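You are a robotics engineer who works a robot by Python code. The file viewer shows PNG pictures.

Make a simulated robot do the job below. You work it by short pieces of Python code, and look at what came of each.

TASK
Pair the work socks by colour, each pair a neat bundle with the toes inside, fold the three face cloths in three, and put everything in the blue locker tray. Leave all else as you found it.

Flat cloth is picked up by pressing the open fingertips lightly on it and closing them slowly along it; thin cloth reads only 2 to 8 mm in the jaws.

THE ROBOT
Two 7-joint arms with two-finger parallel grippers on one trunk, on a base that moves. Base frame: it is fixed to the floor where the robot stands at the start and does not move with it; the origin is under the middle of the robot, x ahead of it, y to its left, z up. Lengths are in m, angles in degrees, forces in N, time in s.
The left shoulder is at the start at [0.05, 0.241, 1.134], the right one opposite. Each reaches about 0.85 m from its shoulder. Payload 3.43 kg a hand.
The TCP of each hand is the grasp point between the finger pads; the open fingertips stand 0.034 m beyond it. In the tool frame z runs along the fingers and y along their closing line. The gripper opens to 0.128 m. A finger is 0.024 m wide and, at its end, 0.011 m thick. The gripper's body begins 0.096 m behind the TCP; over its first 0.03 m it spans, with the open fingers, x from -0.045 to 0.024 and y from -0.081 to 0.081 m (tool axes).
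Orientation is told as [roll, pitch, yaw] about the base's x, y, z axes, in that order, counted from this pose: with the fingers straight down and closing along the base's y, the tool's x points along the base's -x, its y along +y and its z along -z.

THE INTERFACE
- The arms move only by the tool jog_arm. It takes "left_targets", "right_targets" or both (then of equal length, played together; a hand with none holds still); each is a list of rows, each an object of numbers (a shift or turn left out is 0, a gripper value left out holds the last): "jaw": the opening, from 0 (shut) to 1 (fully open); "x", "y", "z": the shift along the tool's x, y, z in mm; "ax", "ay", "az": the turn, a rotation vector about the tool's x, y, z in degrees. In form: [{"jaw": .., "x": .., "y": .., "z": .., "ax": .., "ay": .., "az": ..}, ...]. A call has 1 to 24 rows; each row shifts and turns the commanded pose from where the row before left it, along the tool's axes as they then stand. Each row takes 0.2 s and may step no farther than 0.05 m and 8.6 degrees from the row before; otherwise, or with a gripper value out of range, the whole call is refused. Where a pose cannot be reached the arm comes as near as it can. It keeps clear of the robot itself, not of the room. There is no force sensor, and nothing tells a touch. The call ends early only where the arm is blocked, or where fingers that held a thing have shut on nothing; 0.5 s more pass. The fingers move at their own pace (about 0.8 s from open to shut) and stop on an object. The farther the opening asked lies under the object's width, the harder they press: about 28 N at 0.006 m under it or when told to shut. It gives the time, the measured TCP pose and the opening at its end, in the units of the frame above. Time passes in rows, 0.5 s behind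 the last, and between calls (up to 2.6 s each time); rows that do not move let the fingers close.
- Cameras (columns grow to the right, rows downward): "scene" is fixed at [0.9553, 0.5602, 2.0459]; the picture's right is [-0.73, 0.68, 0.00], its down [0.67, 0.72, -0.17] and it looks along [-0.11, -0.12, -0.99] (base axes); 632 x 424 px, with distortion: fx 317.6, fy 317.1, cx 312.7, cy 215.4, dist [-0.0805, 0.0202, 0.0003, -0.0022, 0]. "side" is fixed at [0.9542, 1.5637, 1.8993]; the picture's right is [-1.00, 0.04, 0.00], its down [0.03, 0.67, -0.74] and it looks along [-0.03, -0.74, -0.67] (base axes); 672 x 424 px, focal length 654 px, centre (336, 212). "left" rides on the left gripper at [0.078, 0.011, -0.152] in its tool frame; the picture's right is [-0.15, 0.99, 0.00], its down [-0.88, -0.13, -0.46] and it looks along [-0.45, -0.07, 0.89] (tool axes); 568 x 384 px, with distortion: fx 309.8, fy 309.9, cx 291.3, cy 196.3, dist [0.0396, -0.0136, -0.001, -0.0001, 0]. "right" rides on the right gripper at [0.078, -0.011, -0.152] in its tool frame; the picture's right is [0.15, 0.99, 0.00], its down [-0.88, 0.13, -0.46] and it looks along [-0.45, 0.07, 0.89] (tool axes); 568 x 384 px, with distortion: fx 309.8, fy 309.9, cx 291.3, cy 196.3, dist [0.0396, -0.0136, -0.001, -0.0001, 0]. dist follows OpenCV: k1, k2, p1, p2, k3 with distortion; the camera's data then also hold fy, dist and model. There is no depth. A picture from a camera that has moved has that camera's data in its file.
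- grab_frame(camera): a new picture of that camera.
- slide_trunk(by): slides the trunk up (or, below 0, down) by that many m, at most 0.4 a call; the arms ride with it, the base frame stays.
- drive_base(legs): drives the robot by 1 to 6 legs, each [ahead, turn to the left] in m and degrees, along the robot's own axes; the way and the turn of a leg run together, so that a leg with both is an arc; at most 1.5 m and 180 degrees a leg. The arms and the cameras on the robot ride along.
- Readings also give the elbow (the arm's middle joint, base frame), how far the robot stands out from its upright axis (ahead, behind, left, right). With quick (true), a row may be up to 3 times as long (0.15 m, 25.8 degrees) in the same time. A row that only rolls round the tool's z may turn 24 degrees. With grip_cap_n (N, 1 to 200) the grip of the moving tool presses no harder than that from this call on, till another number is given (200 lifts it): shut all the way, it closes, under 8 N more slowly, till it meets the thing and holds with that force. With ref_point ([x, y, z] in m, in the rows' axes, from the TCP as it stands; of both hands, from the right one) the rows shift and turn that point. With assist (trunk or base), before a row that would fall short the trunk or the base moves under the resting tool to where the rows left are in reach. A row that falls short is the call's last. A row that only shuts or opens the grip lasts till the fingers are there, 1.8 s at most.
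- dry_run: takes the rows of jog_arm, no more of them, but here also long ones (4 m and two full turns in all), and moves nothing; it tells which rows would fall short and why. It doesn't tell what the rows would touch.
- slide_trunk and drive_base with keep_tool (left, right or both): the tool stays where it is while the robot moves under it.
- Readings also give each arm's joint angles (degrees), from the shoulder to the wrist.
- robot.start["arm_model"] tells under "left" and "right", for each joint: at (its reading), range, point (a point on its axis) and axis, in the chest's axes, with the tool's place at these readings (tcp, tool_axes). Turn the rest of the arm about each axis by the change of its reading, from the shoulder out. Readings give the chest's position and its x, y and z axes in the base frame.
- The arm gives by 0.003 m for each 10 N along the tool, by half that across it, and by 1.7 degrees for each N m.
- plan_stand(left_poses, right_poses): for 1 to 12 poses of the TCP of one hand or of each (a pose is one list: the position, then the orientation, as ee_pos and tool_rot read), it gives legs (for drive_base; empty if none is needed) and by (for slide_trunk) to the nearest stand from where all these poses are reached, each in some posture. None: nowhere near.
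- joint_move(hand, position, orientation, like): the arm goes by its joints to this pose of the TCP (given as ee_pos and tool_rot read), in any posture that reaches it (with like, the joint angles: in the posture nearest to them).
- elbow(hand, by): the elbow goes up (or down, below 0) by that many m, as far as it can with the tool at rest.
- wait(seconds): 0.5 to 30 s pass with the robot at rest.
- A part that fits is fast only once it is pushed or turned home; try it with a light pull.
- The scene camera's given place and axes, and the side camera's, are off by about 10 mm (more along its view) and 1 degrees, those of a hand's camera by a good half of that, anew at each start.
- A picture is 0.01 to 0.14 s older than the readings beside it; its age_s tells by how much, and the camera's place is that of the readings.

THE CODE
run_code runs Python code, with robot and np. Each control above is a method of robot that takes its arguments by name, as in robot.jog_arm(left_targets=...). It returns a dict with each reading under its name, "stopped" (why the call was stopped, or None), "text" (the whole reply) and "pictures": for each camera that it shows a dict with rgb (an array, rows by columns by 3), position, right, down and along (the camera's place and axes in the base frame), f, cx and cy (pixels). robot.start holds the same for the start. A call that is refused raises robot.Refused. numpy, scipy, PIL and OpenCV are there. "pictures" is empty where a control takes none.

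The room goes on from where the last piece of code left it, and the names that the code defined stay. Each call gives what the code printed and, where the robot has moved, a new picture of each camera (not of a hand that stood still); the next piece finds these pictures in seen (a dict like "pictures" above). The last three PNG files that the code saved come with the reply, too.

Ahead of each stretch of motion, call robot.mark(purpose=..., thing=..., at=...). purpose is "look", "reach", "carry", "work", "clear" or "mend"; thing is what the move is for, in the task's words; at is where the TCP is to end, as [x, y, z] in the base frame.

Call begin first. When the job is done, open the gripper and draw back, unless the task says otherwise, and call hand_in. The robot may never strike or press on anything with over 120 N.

Request:
begin()

```text
The code runs in /workdir/runs/start0.
time_s: 0.0
left_ee_pos: [0.288, 0.3885, 1.0243]
left_tool_rot: [-0.1, -0.1, 0.0]
left_grip_width: 0.128
left_joint angles: [25.6, 107.5, -7.1, 127.2, 114.4, -95.1, 33.4]
left_elbow: [0.029, 0.538, 1.225]
right_ee_pos: [0.3663, 0.068, 1.0078]
right_tool_rot: [0.1, 0.0, 0.0]
right_grip_width: 0.128
right_joint angles: [108.1, 2.0, -88.9, 91.2, -71.9, 91.2, -90.4]
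right_elbow: [0.345, -0.232, 1.231]
trunk travel left (down, up): [-0.305, 0.096]
robot x, y, heading: [0.0037, -0.0021, -0.1]
stands out: [0.42, 0.28, 0.61, 0.3]
chest position: [-0.0, 0.0, 1.1339]
chest axes: [[1.0, 0.0, 0.0], [0.0, 1.0, 0.0], [0.0, 0.0, 1.0]]
at 0 s; pictures: scene, right, left, side
```

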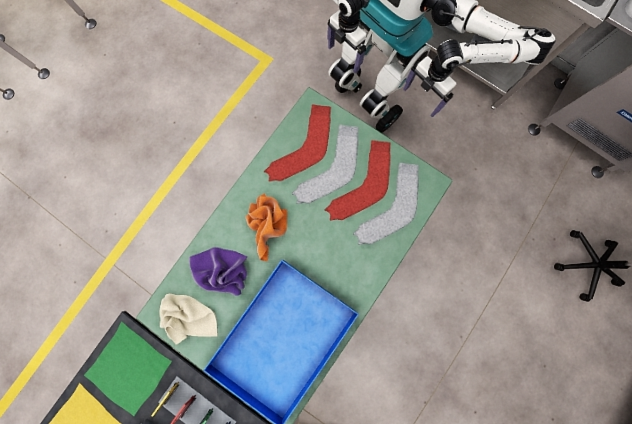

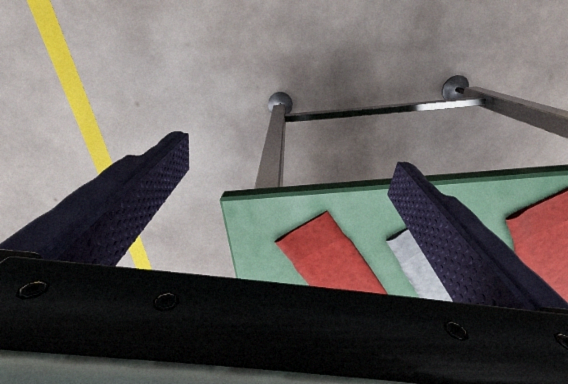

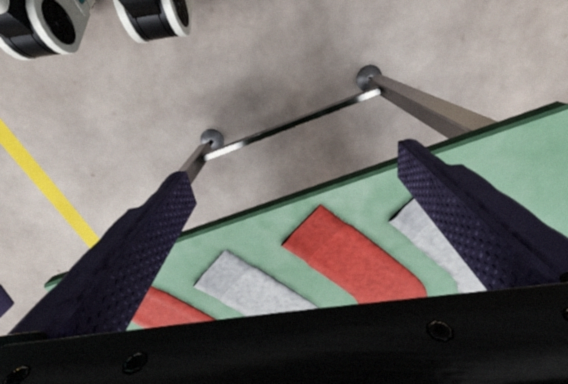

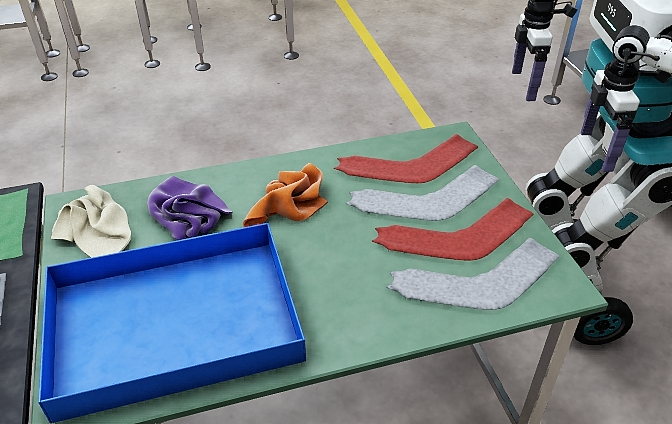

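```python
import numpy as np, cv2, json
from PIL import Image
S=robot.start
print(S.keys())
print(S['text'])
for k,p in S['pictures'].items():
    print(k,{a:(b if a!='rgb' else b.shape) for a,b in p.items()})
print(S['arm_model'])
def up(p,name,box=None,s=3):
    im=Image.fromarray(p['rgb'])
    if box: im=im.crop(box)
    im=im.resize((im.width*s,im.height*s),Image.LANCZOS); im.save(name)
up(S['pictures']['scene'],'a.png',(100,60,480,424),4)
up(S['pictures']['side'],'b.png',(0,100,672,424),3)
```

```text
dict_keys(['stopped', 'text', 'time_s', 'left_ee_pos', 'left_tool_rot', 'left_grip_width', 'left_joint angles', 'left_elbow', 'right_ee_pos', 'right_tool_rot', 'right_grip_width', 'right_joint angles', 'right_elbow', 'trunk travel left (down, up)', 'robot x, y, heading', 'stands out', 'chest position', 'chest axes', 'pictures', 'arm_model'])
time_s: 0.0
left_ee_pos: [0.288, 0.3885, 1.0243]
left_tool_rot: [-0.1, -0.1, 0.0]
left_grip_width: 0.128
left_joint angles: [25.6, 107.5, -7.1, 127.2, 114.4, -95.1, 33.4]
left_elbow: [0.029, 0.538, 1.225]
right_ee_pos: [0.3663, 0.068, 1.0078]
right_tool_rot: [0.1, 0.0, 0.0]
right_grip_width: 0.128
right_joint angles: [108.1, 2.0, -88.9, 91.2, -71.9, 91.2, -90.4]
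right_elbow: [0.345, -0.232, 1.231]
trunk travel left (down, up): [-0.305, 0.096]
robot x, y, heading: [0.0037, -0.0021, -0.1]
stands out: [0.42, 0.28, 0.61, 0.3]
chest position: [-0.0, 0.0, 1.1339]
chest axes: [[1.0, 0.0, 0.0], [0.0, 1.0, 0.0], [0.0, 0.0, 1.0]]
scene {'position': array([0.9553, 0.5602, 2.0459]), 'right': array([-0.7301,  0.6833,  0.    ]), 'down': array([ 0.6737,  0.7198, -0.1672]), 'along': array([-0.1143, -0.1221, -0.9859]), 'f': 317.6, 'cx': 312.7, 'cy': 215.4, 'fy': 317.1, 'dist': array([-0.0805,  0.0202,  0.0003, -0.0022,  0.    ]), 'model': 'radial', 'age_s': 0.088, 'rgb': (424, 632, 3)}
right {'position': array([0.2883, 0.0569, 1.1599]), 'right': array([-1.452e-01,  9.894e-01,  9.000e-04]), 'down': array([0.8801, 0.1287, 0.4571]), 'along': array([ 0.4521,  0.0672, -0.8894]), 'f': 309.8, 'cx': 291.3, 'cy': 196.3, 'fy': 309.9, 'dist': array([ 0.0396, -0.0136, -0.001 , -0.0001,  0.    ]), 'model': 'radial', 'age_s': 0.03, 'rgb': (384, 568, 3)}
left {'position': array([0.2098, 0.3996, 1.1762]), 'right': array([ 0.1459,  0.9893, -0.0011]), 'down': array([ 0.8796, -0.1292,  0.4579]), 'along': array([ 0.4529, -0.0677, -0.889 ]), 'f': 309.8, 'cx': 291.3, 'cy': 196.3, 'fy': 309.9, 'dist': array([ 0.0396, -0.0136, -0.001 , -0.0001,  0.    ]), 'model': 'radial', 'age_s': 0.016, 'rgb': (384, 568, 3)}
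side {'position': array([0.9542, 1.5637, 1.8993]), 'right': array([-0.999 ,  0.0444,  0.    ]), 'down': array([ 0.0298,  0.6705, -0.7413]), 'along': array([-0.0329, -0.7406, -0.6711]), 'f': 654.4, 'cx': 336.0, 'cy': 212.0, 'age_s': 0.13, 'rgb': (424, 672, 3)}
{'left': {'at': [25.56, 107.53, -7.1, 127.24, 114.41, -95.12, 33.39], 'range': [[-66.0, 170.0], [-23.0, 147.0], [-147.0, 147.0], [2.0, 144.0], [-164.0, 164.0], [-115.0, 115.0], [-172.0, 172.0]], 'point': [[0.05, 0.1768, 0.0], [0.05, 0.2412, 0.0], [0.0379, 0.3298, 0.0253], [0.0286, 0.5375, 0.0907], [0.1179, 0.5006, 0.1077], [0.2876, 0.3889, 0.1264], [0.2877, 0.3888, 0.0714]], 'axis': [[0.0, -1.0, 0.0], [0.9021, 0.0, 0.4315], [0.1299, -0.9536, -0.2717], [0.2967, 0.2988, -0.907], [-0.8318, 0.5475, -0.0917], [-0.5498, -0.8353, 0.0005], [-0.0019, 0.0019, 1.0]], 'slides': [False, False, False, False, False, False, False], 'tcp': [0.288, 0.3885, -0.1096], 'tool_axes': [[-1.0, -0.0005, -0.0019], [-0.0005, 1.0, -0.0019], [0.0019, -0.0019, -1.0]]}, 'right': {'at': [108.15, 1.98, -88.94, 91.19, -71.87, 91.2, -90.38], 'range': [[-66.0, 170.0], [-23.0, 147.0], [-147.0, 147.0], [2.0, 144.0], [-164.0, 164.0], [-115.0, 115.0], [-172.0, 172.0]], 'point': [[0.05, -0.1767, 0.0], [0.05, -0.2411, 0.0], [0.1383, -0.2444, 0.0289], [0.3449, -0.2319, 0.0971], [0.3647, -0.1362, 0.1054], [0.3662, 0.0678, 0.1099], [0.3662, 0.0678, 0.0549]], 'axis': [[0.0, -1.0, 0.0], [0.3114, 0.0, -0.9503], [0.9497, -0.0346, 0.3112], [-0.312, -0.0185, 0.9499], [0.0074, 0.9997, 0.0219], [-1.0, 0.0074, -0.0008], [0.0008, 0.0011, -1.0]], 'slides': [False, False, False, False, False, False, False], 'tcp': [0.3663, 0.068, -0.1261], 'tool_axes': [[-1.0, 0.0008, -0.0008], [0.0008, 1.0, 0.0011], [0.0008, 0.0011, -1.0]]}}
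at 0 s; pictures: a.png
```

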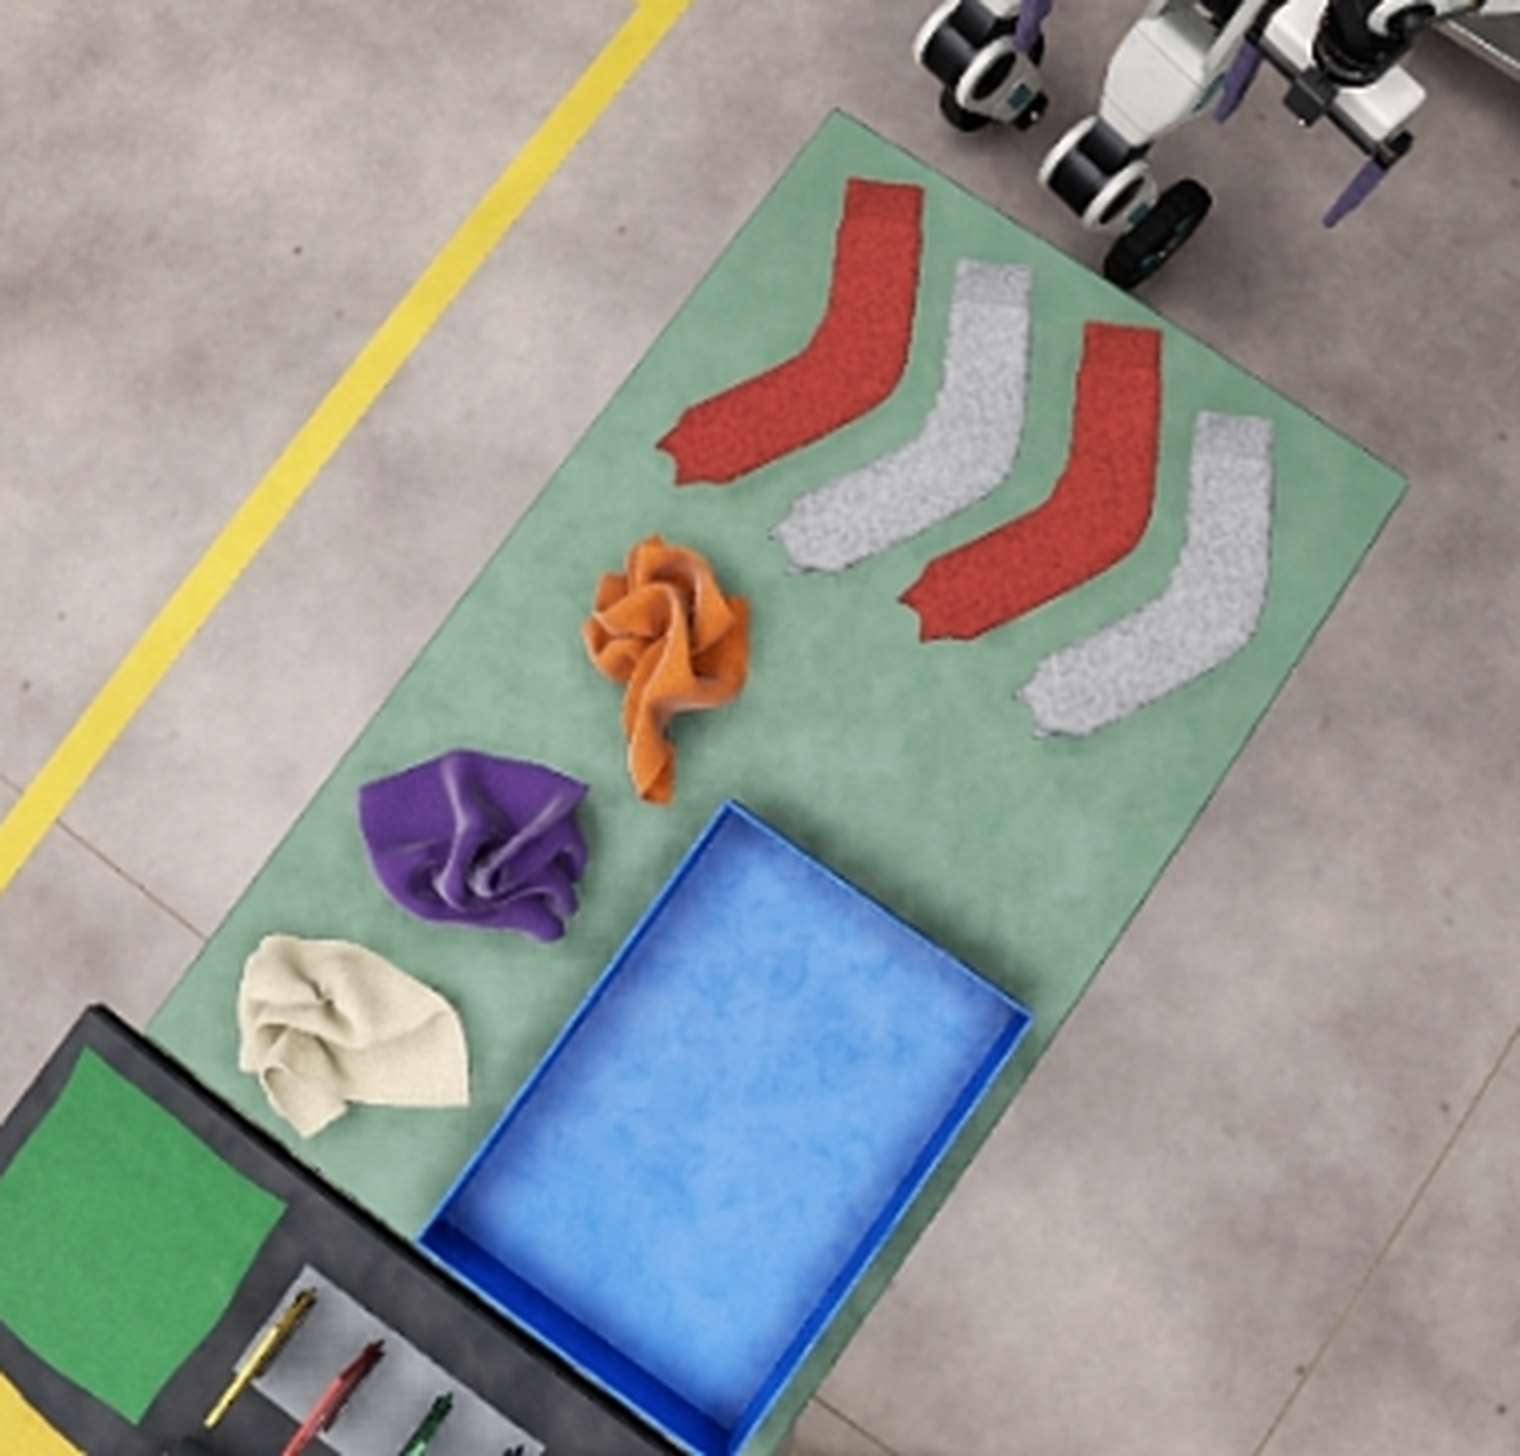

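View /workdir/runs/start0/b.png

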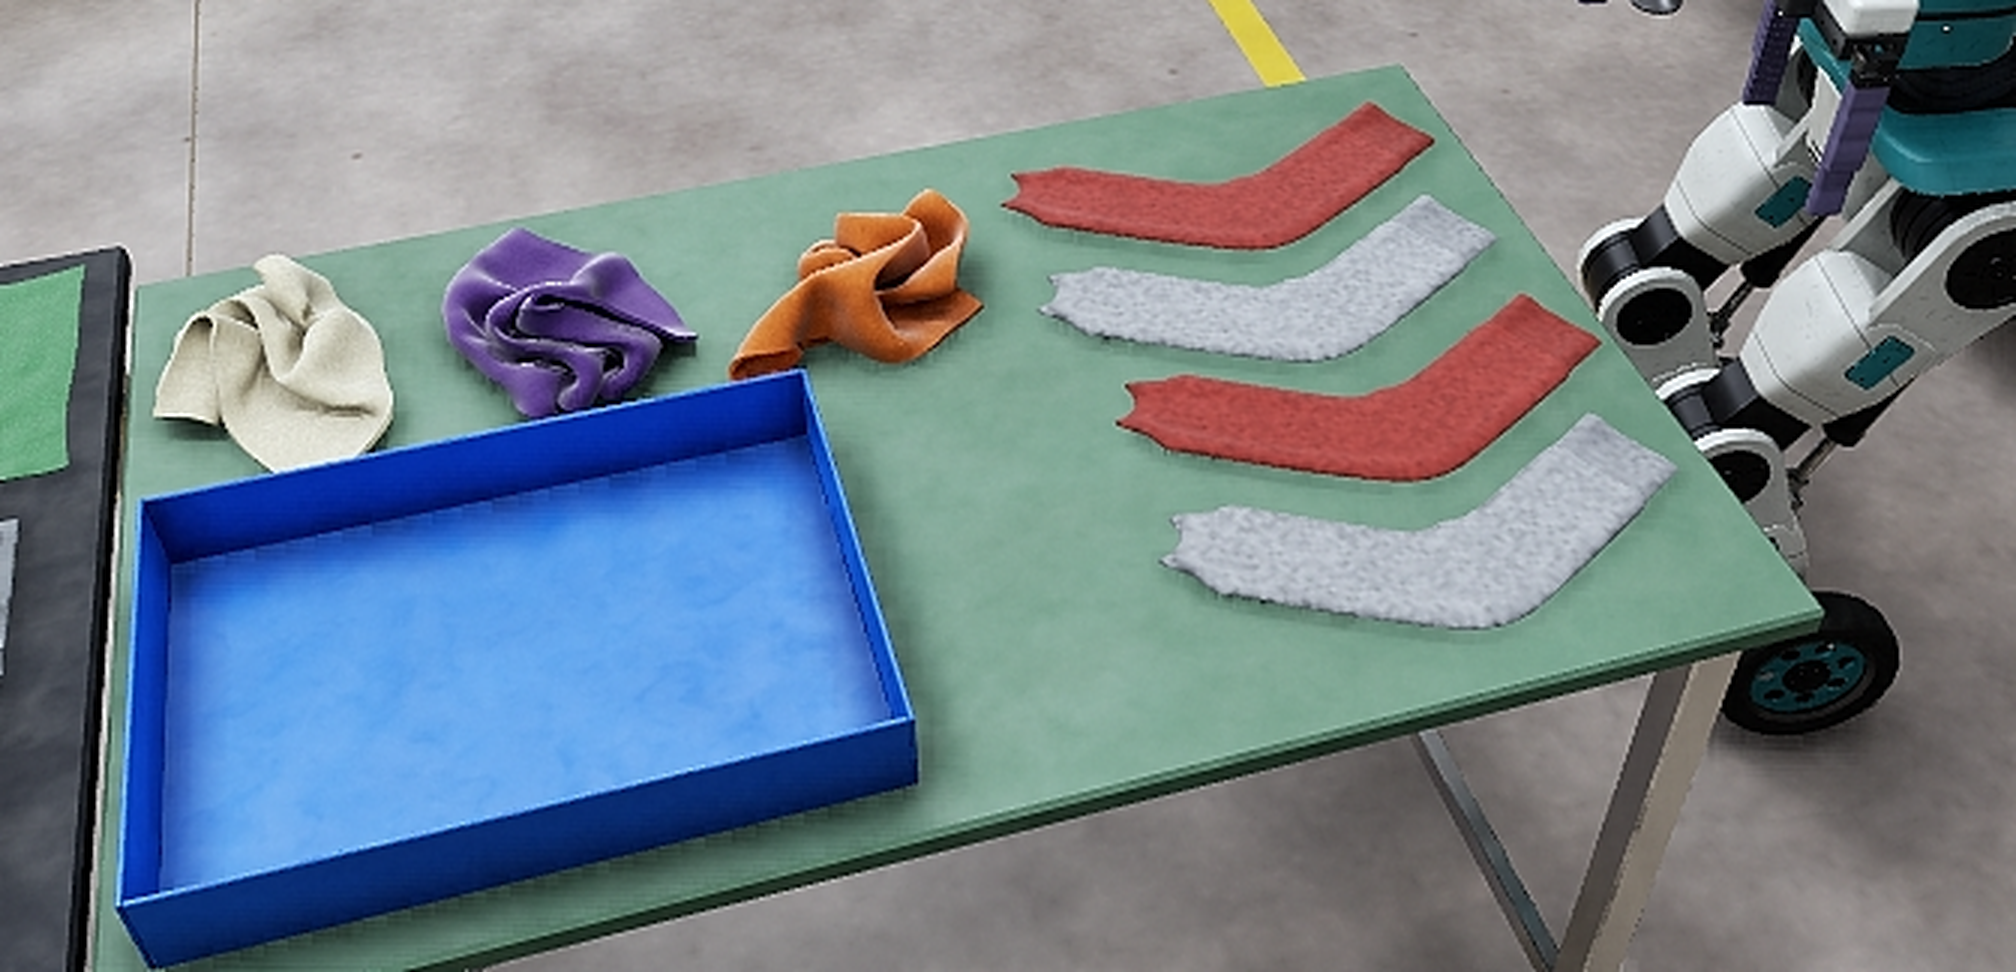

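```python
from scipy.spatial.transform import Rotation as Rot
def Kd(p):
    K=np.array([[p['f'],0,p['cx']],[0,p.get('fy',p['f']),p['cy']],[0,0,1.]]); d=np.array(p.get('dist',np.zeros(5)),float); return K,d
def Rc(p):
    M=np.array([p['right'],p['down'],p['along']],float); u,s,vt=np.linalg.svd(M); return u@vt
def ray(p,uv):
    K,d=Kd(p); n=cv2.undistortPoints(np.array(uv,float).reshape(-1,1,2),K,d).reshape(-1,2)
    v=np.c_[n,np.ones(len(n))]@Rc(p); return v/np.linalg.norm(v,axis=1)[:,None]
def proj(p,X):
    K,d=Kd(p); Xc=(np.array(X,float).reshape(-1,3)-p['position'])@Rc(p).T
    return cv2.projectPoints(Xc,np.zeros(3),np.zeros(3),K,d)[0].reshape(-1,2)
def onz(p,uv,z):
    v=ray(p,uv); t=(z-p['position'][2])/v[:,2]; return p['position']+v*t[:,None]
def tri(obs):
    A=np.zeros((3,3));b=np.zeros(3)
    for p,uv in obs:
        v=ray(p,uv)[0];M=np.eye(3)-np.outer(v,v);A+=M;b+=M@p['position']
    X=np.linalg.solve(A,b)
    return X,[np.round(proj(p,X)[0]-uv,1) for p,uv in obs]
P0=S['pictures']; sc=P0['scene']; sd=P0['side']
A=lambda x,y:(100+(x+.5)/4-.5,60+(y+.5)/4-.5)
B=lambda x,y:((x+.5)/3-.5,100+(y+.5)/3-.5)
pts={'tabR':(A(836,108),B(1402,65)),'tabL':(A(1409,482),B(1822,612)),
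'tray1':(A(730,800),B(805,370)),'tray2':(A(1032,1017),B(913,717)),'tray3':(A(418,1242),B(140,499)),
'red1cuffa':(A(848,178),B(1368,102)),'red1cuffb':(A(922,187),B(1433,140)),'red1toe':(A(657,446),B(1012,175)),
'g2cuffa':(A(1197,412),B(1590,413)),'g2cuffb':(A(1272,418),B(1676,466)),'g2toe':(A(1014,694),B(1172,516)),
'purp':(A(360,790),B(519,228)),'purp2':(A(588,786),B(696,337)),'cream':(A(309,1137),B(154,415)),'cart':(A(96,1005),B(124,247))}
np.set_printoptions(precision=4,suppress=True,linewidth=160)
for k,(a,b) in pts.items(): print(k,tri([(sc,a),(sd,b)]))
up(P0['left'],'a.png',None,2);up(P0['right'],'b.png',None,2)
```

```text
tabR (array([ 0.4792, -0.0001,  0.832 ]), [array([-4.4,  5.1]), array([ 9.3, -3.3])])
tabL (array([0.3217, 0.6871, 0.8252]), [array([-3.3,  2.8]), array([ 8. , -2.4])])
tray1 (array([1.0376, 0.4597, 0.8712]), [array([-4.6,  4.7]), array([10.4, -0.4])])
tray2 (array([0.9642, 0.7888, 0.8704]), [array([-3.4,  3.5]), array([ 9. , -0.6])])
tray3 (array([1.5159, 0.5618, 0.8514]), [array([-5. ,  5.6]), array([11.9,  1.9])])
red1cuffa (array([0.5265, 0.0696, 0.8381]), [array([-4.4,  4.9]), array([ 9.2, -3. ])])
red1cuffb (array([0.4772, 0.1284, 0.8366]), [array([-4.4,  4.9]), array([ 9.4, -3.3])])
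red1toe (array([0.8605, 0.1424, 0.814 ]), [array([-4.9,  5. ]), array([10.2, -1.5])])
g2cuffa (array([0.4355, 0.4898, 0.8353]), [array([-3.5,  3.3]), array([ 8. , -2.5])])
g2cuffb (array([0.3831, 0.5457, 0.832 ]), [array([-3.7,  3.4]), array([ 8.6, -2.7])])
g2toe (array([0.7667, 0.5673, 0.814 ]), [array([-3.9,  3.8]), array([ 9.3, -1.5])])
purp (array([1.3017, 0.199 , 0.8056]), [array([-4.7,  4.4]), array([9.4, 0.9])])
purp2 (array([1.134 , 0.3503, 0.8089]), [array([-4.7,  4.7]), array([10.3,  0.1])])
cream (array([1.5588, 0.4172, 0.796 ]), [array([-5.4,  5.6]), array([11.9,  2. ])])
cart (array([1.6586, 0.1683, 0.7658]), [array([-6.4,  5.8]), array([12.1,  2.6])])
at 0 s; pictures: a.png, b.png
```

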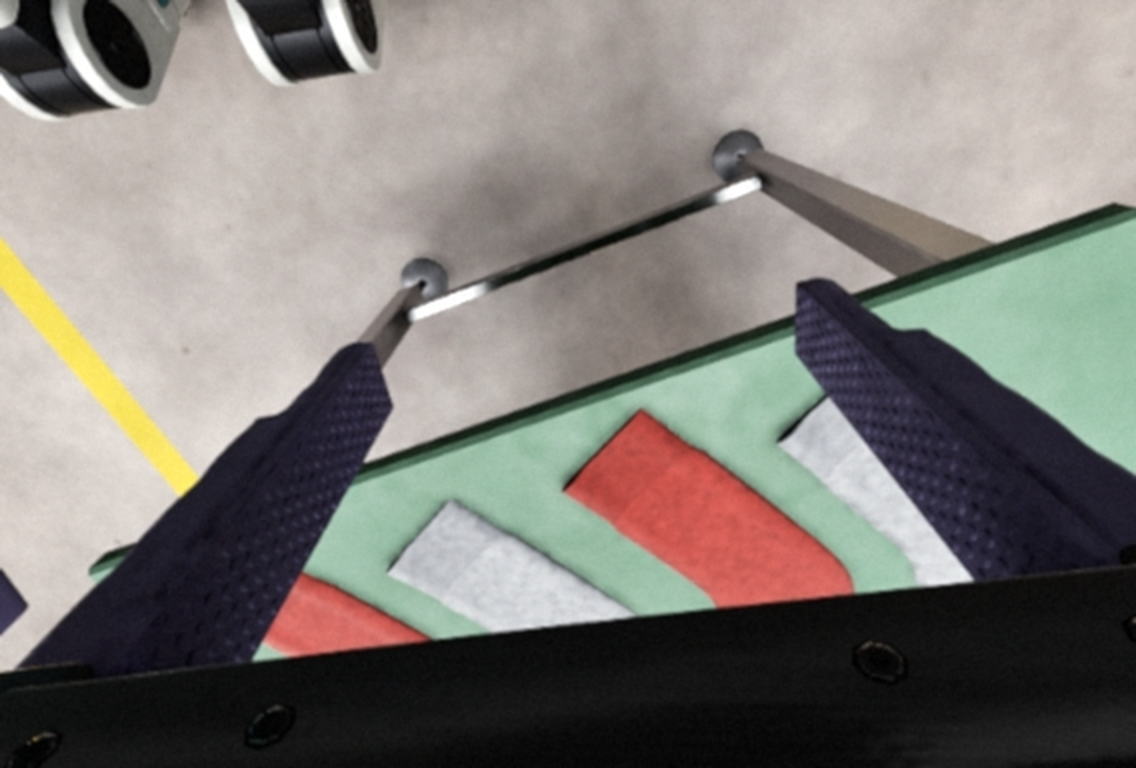

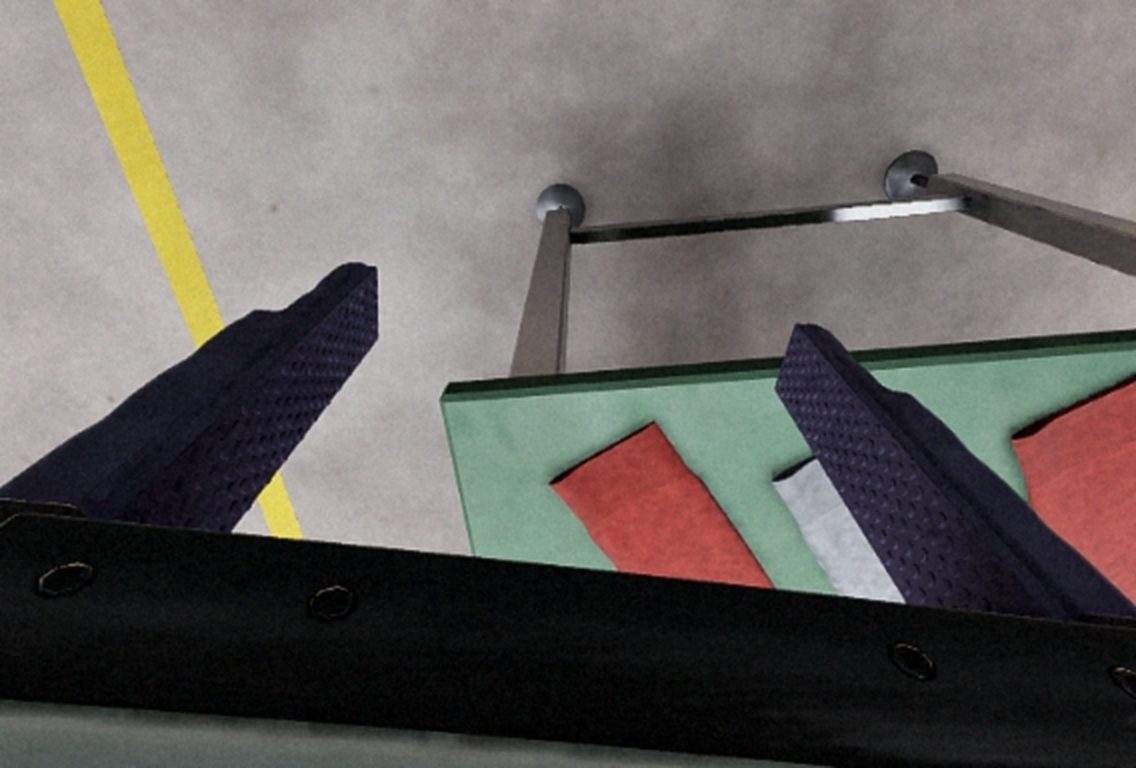

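```python
up(sc,'a.png',(290,0,570,140),6)
up(sd,'b.png',(480,0,672,180),6)
for h in ('left','right'):
    c=np.array(S[h+'_ee_pos'])
    tips=[c+[0,s*0.0695,-0.034] for s in(-1,1)]
    print(h,(proj(sc,tips)-[290,0]+.5)*6,(proj(sd,tips)-[480,0]+.5)*6, (proj(P0[h],[c+[dx,s*0.064,-0.034] for s in(-1,1) for dx in(-.012,.012)])+.5)*2)
```

```text
left [[663.91   568.3361]
 [828.7882 722.9478]] [[ 681.1679  818.8048]
 [ 807.2886 1038.6493]] [[383.3966 340.0961]
 [404.236  405.0739]
 [785.728  283.8386]
 [785.4071 354.7399]]
right [[210.3093 324.5299]
 [363.2361 465.5387]] [[268.7839 444.0742]
 [351.6096 609.3274]] [[381.8933 283.7303]
 [382.2252 354.6274]
 [784.0259 339.7577]
 [763.2514 404.7596]]
at 0 s; pictures: a.png, b.png
```

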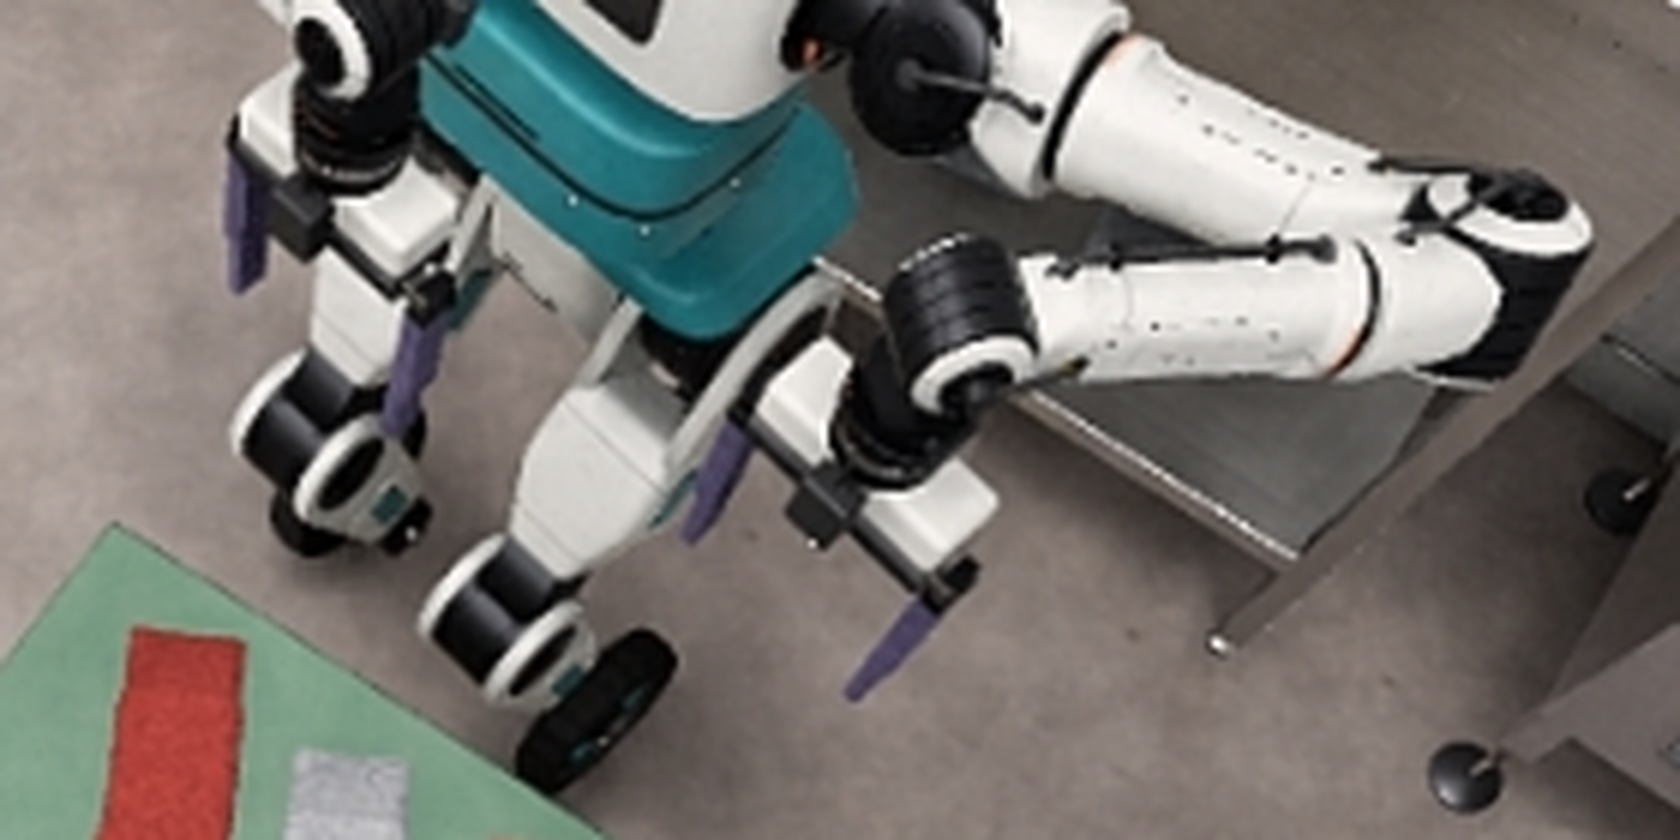

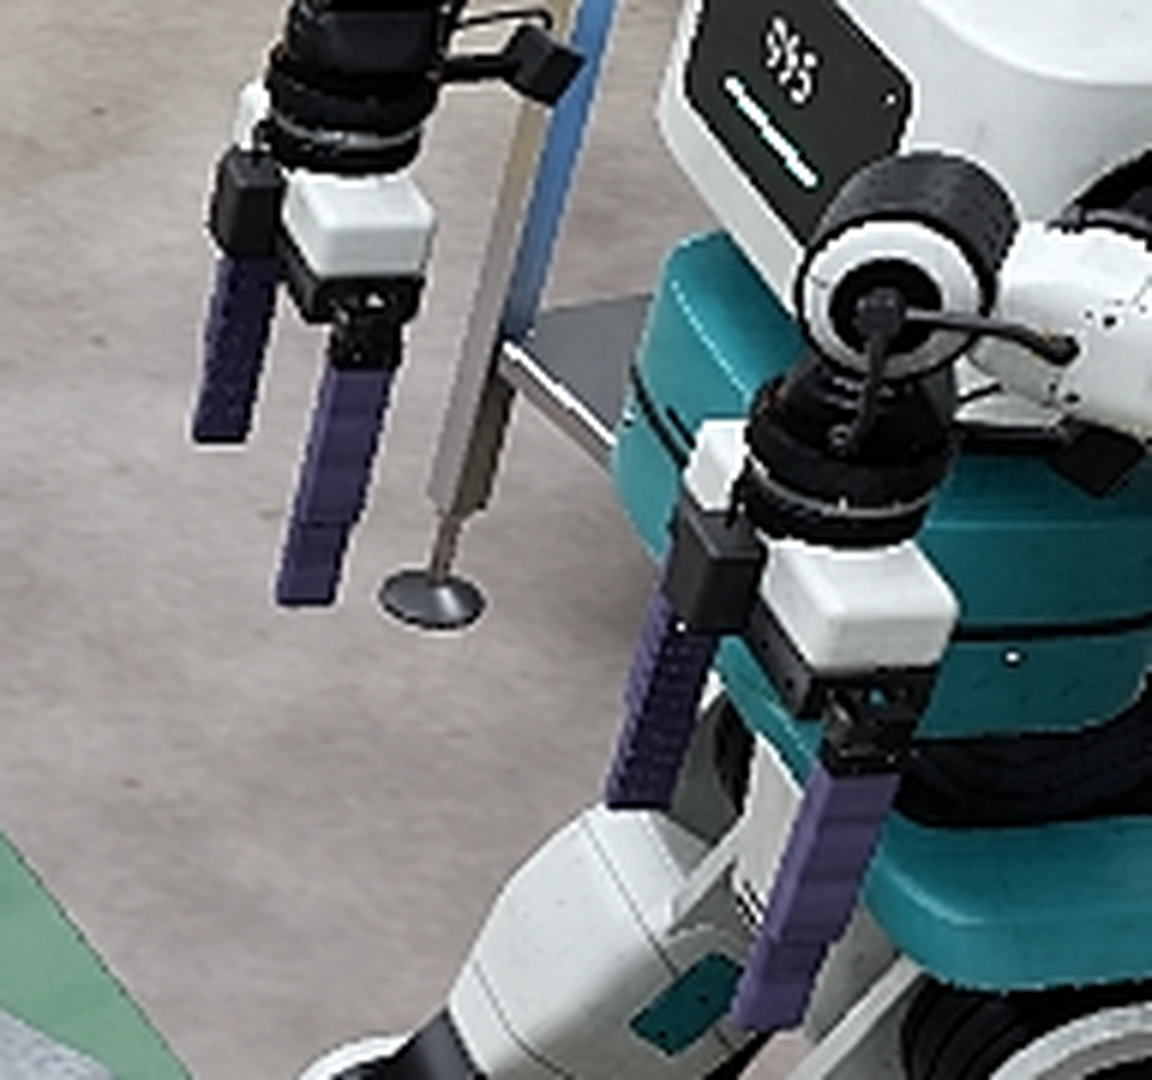

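```python
from scipy.optimize import least_squares
C6=lambda x,y,ox:(ox+x/6-.5,y/6-.5)
H2=lambda x,y:(x/2-.5,y/2-.5)
def toolR(rot): return Rot.from_euler('xyz',rot,degrees=True).as_matrix()@np.diag([-1.,1,-1])
def corr(p,d,hand=False):
    q=dict(p); R=Rc(p); dR=Rot.from_rotvec(d[3:]).as_matrix(); R2=dR@R
    q['right'],q['down'],q['along']=R2; q['position']=p['position']+R.T@d[:3]; return q
# observations: name -> (kind, {cam:uv})
OB={}
for k,(a,b) in pts.items(): OB[k]=['free',{'scene':a,'side':b}]
OB['tabR'][0]='tab';OB['tabL'][0]='tab'
for k in('tray1','tray2','tray3'):OB[k][0]='rim'
OB['tabR'][1].update(right=H2(441,402),left=H2(89,571))
OB['red1cuffa'][1].update(right=H2(552,485));OB['red1cuffb'][1].update(right=H2(655,421))
OB['g2cuffa'][1].update(left=H2(779,440))
OB['g1cuffa']=['sock',{'scene':A(957,260),'side':B(1425,195),'right':H2(773,480),'left':H2(390,572)}]
OB['g1cuffb']=['sock',{'scene':A(1031,266),'side':B(1497,237),'left':H2(450,501)}]
OB['r2cuffa']=['sock',{'scene':A(1086,322),'side':B(1523,293),'right':H2(1013,438),'left':H2(565,488)}]
OB['r2cuffb']=['sock',{'scene':A(1161,329),'side':B(1599,341),'left':H2(641,409)}]
for k in('red1cuffa','red1cuffb','g2cuffa','g2cuffb'):OB[k][0]='sock'
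OB['footR']=['foot',{'right':H2(560,205),'left':H2(424,280)}]
OB['footL']=['foot',{'right':H2(911,175),'left':H2(737,155)}]
OB['sinkfoot']=['foot',{'side':C6(433,598,480)}]; del OB['sinkfoot']
KN=[]
for h,s,a,b in[('right',-1,(240,290),(219,440)),('right',1,(392,436),(306,602)),('left',-1,(692,541),(634,806)),('left',1,(851,697),(768,1028))]:
    X=np.array(S[h+'_ee_pos'])+toolR(S[h+'_tool_rot'])@[0,s*0.071,0.033]
    KN.append((X,P0['scene'],'scene',C6(*a,290),.7));KN.append((X,P0['side'],'side',C6(*b,480),.7))
for h,L in[('left',[(373,344),(392,405),(797,283),(797,350)]),('right',[(377,267),(379,335),(795,323),(776,388)])]:
    for (s,dx),uv in zip([(-1,.012),(-1,-.012),(1,.012),(1,-.012)],L):
        X=np.array(S[h+'_ee_pos'])+toolR(S[h+'_tool_rot'])@[dx,s*0.0665,0.034]
        KN.append((X,P0[h],h,H2(*uv),2.))
cams=['scene','side','left','right']
names=list(OB)
X0=np.array([tri([(P0[c],uv) for c,uv in OB[k][1].items()])[0] for k in names])
def res(v,show=False):
    D={c:v[6*i:6*i+6] for i,c in enumerate(cams)}; zt,zr=v[24:26]; X=v[26:].reshape(-1,3); r=[]
    PC={c:corr(P0[c],D[c]) for c in cams}
    for c in cams:
        f=1 if c in('scene','side') else .55
        r+=list(D[c][:3]/(.008*f))+list(D[c][3:]/(np.radians(.7)*f))
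    for k,x in zip(names,X):
        for c,uv in OB[k][1].items():
            e=(proj(PC[c],x)[0]-uv); r+=list(e/(.5 if c in('scene','side') else 1))
            if show: print(k,c,e.round(1),x)
        t=OB[k][0]
        if t=='tab': r.append((x[2]-zt)/.001)
        if t=='rim': r.append((x[2]-zr)/.001)
        if t=='sock': r.append((x[2]-zt-.008)/.004)
        if t=='foot': r.append((x[2]-.008)/.01)
    for x,p,c,uv,s in KN:
        e=proj(corr(p,D[c]),x)[0]-uv; r+=list(e/s)
        if show: print('tip',c,e.round(1))
    return np.array(r)
o=least_squares(res,np.r_[np.zeros(24),.82,.88,X0.ravel()],x_scale=.01)
res(o.x,True); DD={c:o.x[6*i:6*i+6] for i,c in enumerate(cams)}
print({c:(d[:3],np.degrees(d[3:])) for c,d in DD.items()},o.x[24:26],o.cost, np.sqrt(np.diag(np.linalg.inv(o.jac.T@o.jac)))[24:26])
```

```text
tabR scene [-0.5  0.1] [ 0.4824 -0.0042  0.8208]
tabR side [-0.3 -0.5] [ 0.4824 -0.0042  0.8208]
tabR right [ 0.5 -1.9] [ 0.4824 -0.0042  0.8208]
tabR left [0.9 0.6] [ 0.4824 -0.0042  0.8208]
tabL scene [-0.1  0.1] [0.3261 0.6938 0.8203]
tabL side [ 0.1 -0.1] [0.3261 0.6938 0.8203]
tray1 scene [-0.3  0.3] [1.0433 0.4727 0.8879]
tray1 side [ 0.3 -0. ] [1.0433 0.4727 0.8879]
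tray2 scene [ 0.2 -0.2] [0.9696 0.7999 0.888 ]
tray2 side [-0.1  0. ] [0.9696 0.7999 0.888 ]
tray3 scene [ 0.1 -0.1] [1.5085 0.5792 0.8879]
tray3 side [-0.1 -0. ] [1.5085 0.5792 0.8879]
red1cuffa scene [-0.   0.4] [0.5306 0.0706 0.8305]
red1cuffa side [-0.  -0.2] [0.5306 0.0706 0.8305]
red1cuffa right [-0.1 -0.4] [0.5306 0.0706 0.8305]
red1cuffb scene [-0.1  0.4] [0.4789 0.1283 0.8255]
red1cuffb side [0.8 0.1] [0.4789 0.1283 0.8255]
red1cuffb right [-0.8  1. ] [0.4789 0.1283 0.8255]
red1toe scene [-0.4  0.4] [0.8681 0.1522 0.8213]
red1toe side [ 0.4 -0. ] [0.8681 0.1522 0.8213]
g2cuffa scene [ 0.  -0.3] [0.4385 0.4942 0.8287]
g2cuffa side [-0.   0.2] [0.4385 0.4942 0.8287]
g2cuffa left [0.1 0.2] [0.4385 0.4942 0.8287]
g2cuffb scene [-0.2  0.3] [0.3875 0.5516 0.8265]
g2cuffb side [ 0.2 -0.2] [0.3875 0.5516 0.8265]
g2toe scene [-0.3  0.2] [0.7745 0.5774 0.8225]
g2toe side [ 0.2 -0. ] [0.7745 0.5774 0.8225]
purp scene [ 0.9 -0.8] [1.3005 0.2206 0.8354]
purp side [-0.8 -0.1] [1.3005 0.2206 0.8354]
purp2 scene [-0.  0.] [1.1383 0.366  0.8306]
purp2 side [0. 0.] [1.1383 0.366  0.8306]
cream scene [-0.1  0.1] [1.5502 0.4387 0.8362]
cream side [0.1 0. ] [1.5502 0.4387 0.8362]
cart scene [-0.3  0.3] [1.6449 0.1992 0.8127]
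cart side [0.3 0.1] [1.6449 0.1992 0.8127]
g1cuffa scene [0.1 0.1] [0.508  0.2131 0.8292]
g1cuffa side [-0.2 -0. ] [0.508  0.2131 0.8292]
g1cuffa right [0.4 0.2] [0.508  0.2131 0.8292]
g1cuffa left [-0.6 -0.5] [0.508  0.2131 0.8292]
g1cuffb scene [0.1 0.6] [0.4561 0.27   0.8259]
g1cuffb side [ 0.1 -0.3] [0.4561 0.27   0.8259]
g1cuffb left [-0.3 -0.1] [0.4561 0.27   0.8259]
r2cuffa scene [ 0.1 -0.2] [0.4555 0.3501 0.829 ]
r2cuffa side [-0.3  0.2] [0.4555 0.3501 0.829 ]
r2cuffa right [ 0.5 -0.4] [0.4555 0.3501 0.829 ]
r2cuffa left [-0.5  0.3] [0.4555 0.3501 0.829 ]
r2cuffb scene [-0.3  0.4] [0.4049 0.4078 0.8254]
r2cuffb side [ 0.5 -0.1] [0.4049 0.4078 0.8254]
r2cuffb left [-0.3  0.5] [0.4049 0.4078 0.8254]
footR right [-0.1  0.5] [0.5105 0.0479 0.0091]
footR left [-0.1 -0.6] [0.5105 0.0479 0.0091]
footL right [-0.3  0.1] [0.3743 0.65   0.0108]
footL left [ 0.2 -0.2] [0.3743 0.65   0.0108]
tip scene [ 0.3 -0.8]
tip side [-0.1  0.1]
tip scene [ 0.7 -0.8]
tip side [-0.3  0.8]
tip scene [-0.1 -1.2]
tip side [-0.3  0.3]
tip scene [ 1.  -0.6]
tip side [-0.9  0.4]
tip left [-0.1 -1.8]
tip left [1.2 0.8]
tip left [ 0.2 -1.4]
tip left [-0.2  1.2]
tip right [ 0.1 -0.2]
tip right [-0.4  1.8]
tip right [0.2 0.7]
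tip right [-0.9  1.1]
{'scene': (array([-0.0025,  0.0059, -0.0125]), array([0.9621, 0.534 , 0.6937])), 'side': (array([0.0035, 0.0046, 0.0033]), array([-0.2734, -0.4779, -0.5385])), 'left': (array([-0.001 ,  0.001 ,  0.0031]), array([-0.2425, -0.2135, -0.0792])), 'right': (array([-0.0014,  0.0047, -0.    ]), array([ 0.1095, -0.0443, -0.1995]))} [0.8203 0.8879] 33.58364635757144 [0.0015 0.0038]
at 0 s; pictures: none, as the robot has not moved
```

```python
ZT=0.820
O=np.array([0.4824,-0.0042]); ev=np.array([0.3261,0.6938])-O; W=np.linalg.norm(ev); ev/=W; eu=np.array([ev[1],-ev[0]]); TH=np.degrees(np.arctan2(eu[1],eu[0])); print(W,TH)
def T2B(u,v,h=0): return np.r_[O+u*eu+v*ev,ZT+h]
def B2T(X): X=np.array(X,float); return np.stack([(X[...,:2]-O)@eu,(X[...,:2]-O)@ev,X[...,2]-ZT],-1)
def fix(name,p): return corr(p,DD[name])
def grab(name):
    r=robot.grab_frame(camera=name); return fix(name,r['pictures'][name])
def ortho(p,u0,u1,v0,v1,h=0.005,res=0.001,grid=0.05,name=None,marks=()):
    us=np.arange(u0,u1,res)+res/2; vs=np.arange(v1,v0,-res)-res/2
    U,V=np.meshgrid(us,vs); X=np.stack([O[0]+U*eu[0]+V*ev[0],O[1]+U*eu[1]+V*ev[1],np.full_like(U,ZT+h)],-1).reshape(-1,3)
    K,d=Kd(p); Xc=(X-p['position'])@Rc(p).T; x=Xc[:,0]/Xc[:,2]; y=Xc[:,1]/Xc[:,2]; r2=x*x+y*y
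    f=1+d[0]*r2+d[1]*r2*r2; xd=x*f+2*d[2]*x*y+d[3]*(r2+2*x*x); yd=y*f+d[2]*(r2+2*y*y)+2*d[3]*x*y
    mx=(K[0,0]*xd+K[0,2]); my=(K[1,1]*yd+K[1,2]); bad=(Xc[:,2]<.02)|(r2>2.5); mx[bad]=-99
    im=cv2.remap(p['rgb'],mx.reshape(U.shape).astype('f4'),my.reshape(U.shape).astype('f4'),cv2.INTER_CUBIC)
    if grid:
        im=im.copy(); ov=im.copy()
        for u in np.arange(np.ceil(u0/grid-1e-6)*grid,u1,grid):
            c=int(round((u-u0)/res)); cv2.line(ov,(c,0),(c,im.shape[0]),(255,255,255),1)
        for v in np.arange(np.ceil(v0/grid-1e-6)*grid,v1,grid):
            c=int(round((v1-v)/res)); cv2.line(ov,(0,c),(im.shape[1],c),(255,255,255),1)
        im=cv2.addWeighted(im,.75,ov,.25,0)
        for u in np.arange(np.ceil(u0/grid-1e-6)*grid,u1,grid): cv2.putText(im,'%.2f'%u,(int((u-u0)/res)+2,12),0,.4,(255,255,0),1,cv2.LINE_AA)
        for v in np.arange(np.ceil(v0/grid-1e-6)*grid,v1,grid): cv2.putText(im,'%.2f'%v,(2,int((v1-v)/res)-2),0,.4,(255,255,0),1,cv2.LINE_AA)
    for m in marks: cv2.drawMarker(im,(int((m[0]-u0)/res),int((v1-m[1])/res)),(0,255,255),cv2.MARKER_CROSS,10,1)
    if name: Image.fromarray(im).save(name)
    return im
SC=fix('scene',sc); SD=fix('side',sd)
ortho(SC,-.05,1.3,-.05,.78,name='a.png'); ortho(SD,-.05,1.3,-.05,.78,name='b.png')
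Xs=o.x[26:].reshape(-1,3)
for k,x in zip(names,Xs): print(k,B2T(x))
print('robot',B2T([0,0,0]))
ortho(SC,-1.2,2.2,-1.5,2.,h=-ZT,res=.003,grid=.25,name='c.png')
```

```text
0.7152857401067072 12.621772301818067
tabR [ 0.     -0.      0.0008]
tabL [0.     0.7153 0.0003]
tray1 [0.6516 0.3428 0.0679]
tray2 [0.6511 0.6782 0.068 ]
tray3 [1.1287 0.3451 0.0679]
red1cuffa [0.0634 0.0625 0.0105]
red1cuffb [0.0255 0.13   0.0055]
red1toe [0.4106 0.0684 0.0013]
g2cuffa [0.0661 0.4959 0.0087]
g2cuffb [0.0289 0.5631 0.0065]
g2toe [0.4121 0.5037 0.0025]
purp [0.8475 0.0406 0.0154]
purp2 [0.7209 0.218  0.0106]
cream [1.1387 0.1989 0.0162]
cart [ 1.1789 -0.0555 -0.0073]
g1cuffa [0.0725 0.2065 0.0092]
g1cuffb [0.0342 0.2733 0.0059]
r2cuffa [0.0511 0.3517 0.009 ]
r2cuffb [0.0144 0.4189 0.0054]
footR [ 0.0388  0.0447 -0.8109]
footL [ 0.0375  0.662  -0.8092]
robot [-0.4698  0.1095 -0.82  ]
at 0 s; pictures: a.png, b.png, c.png
```

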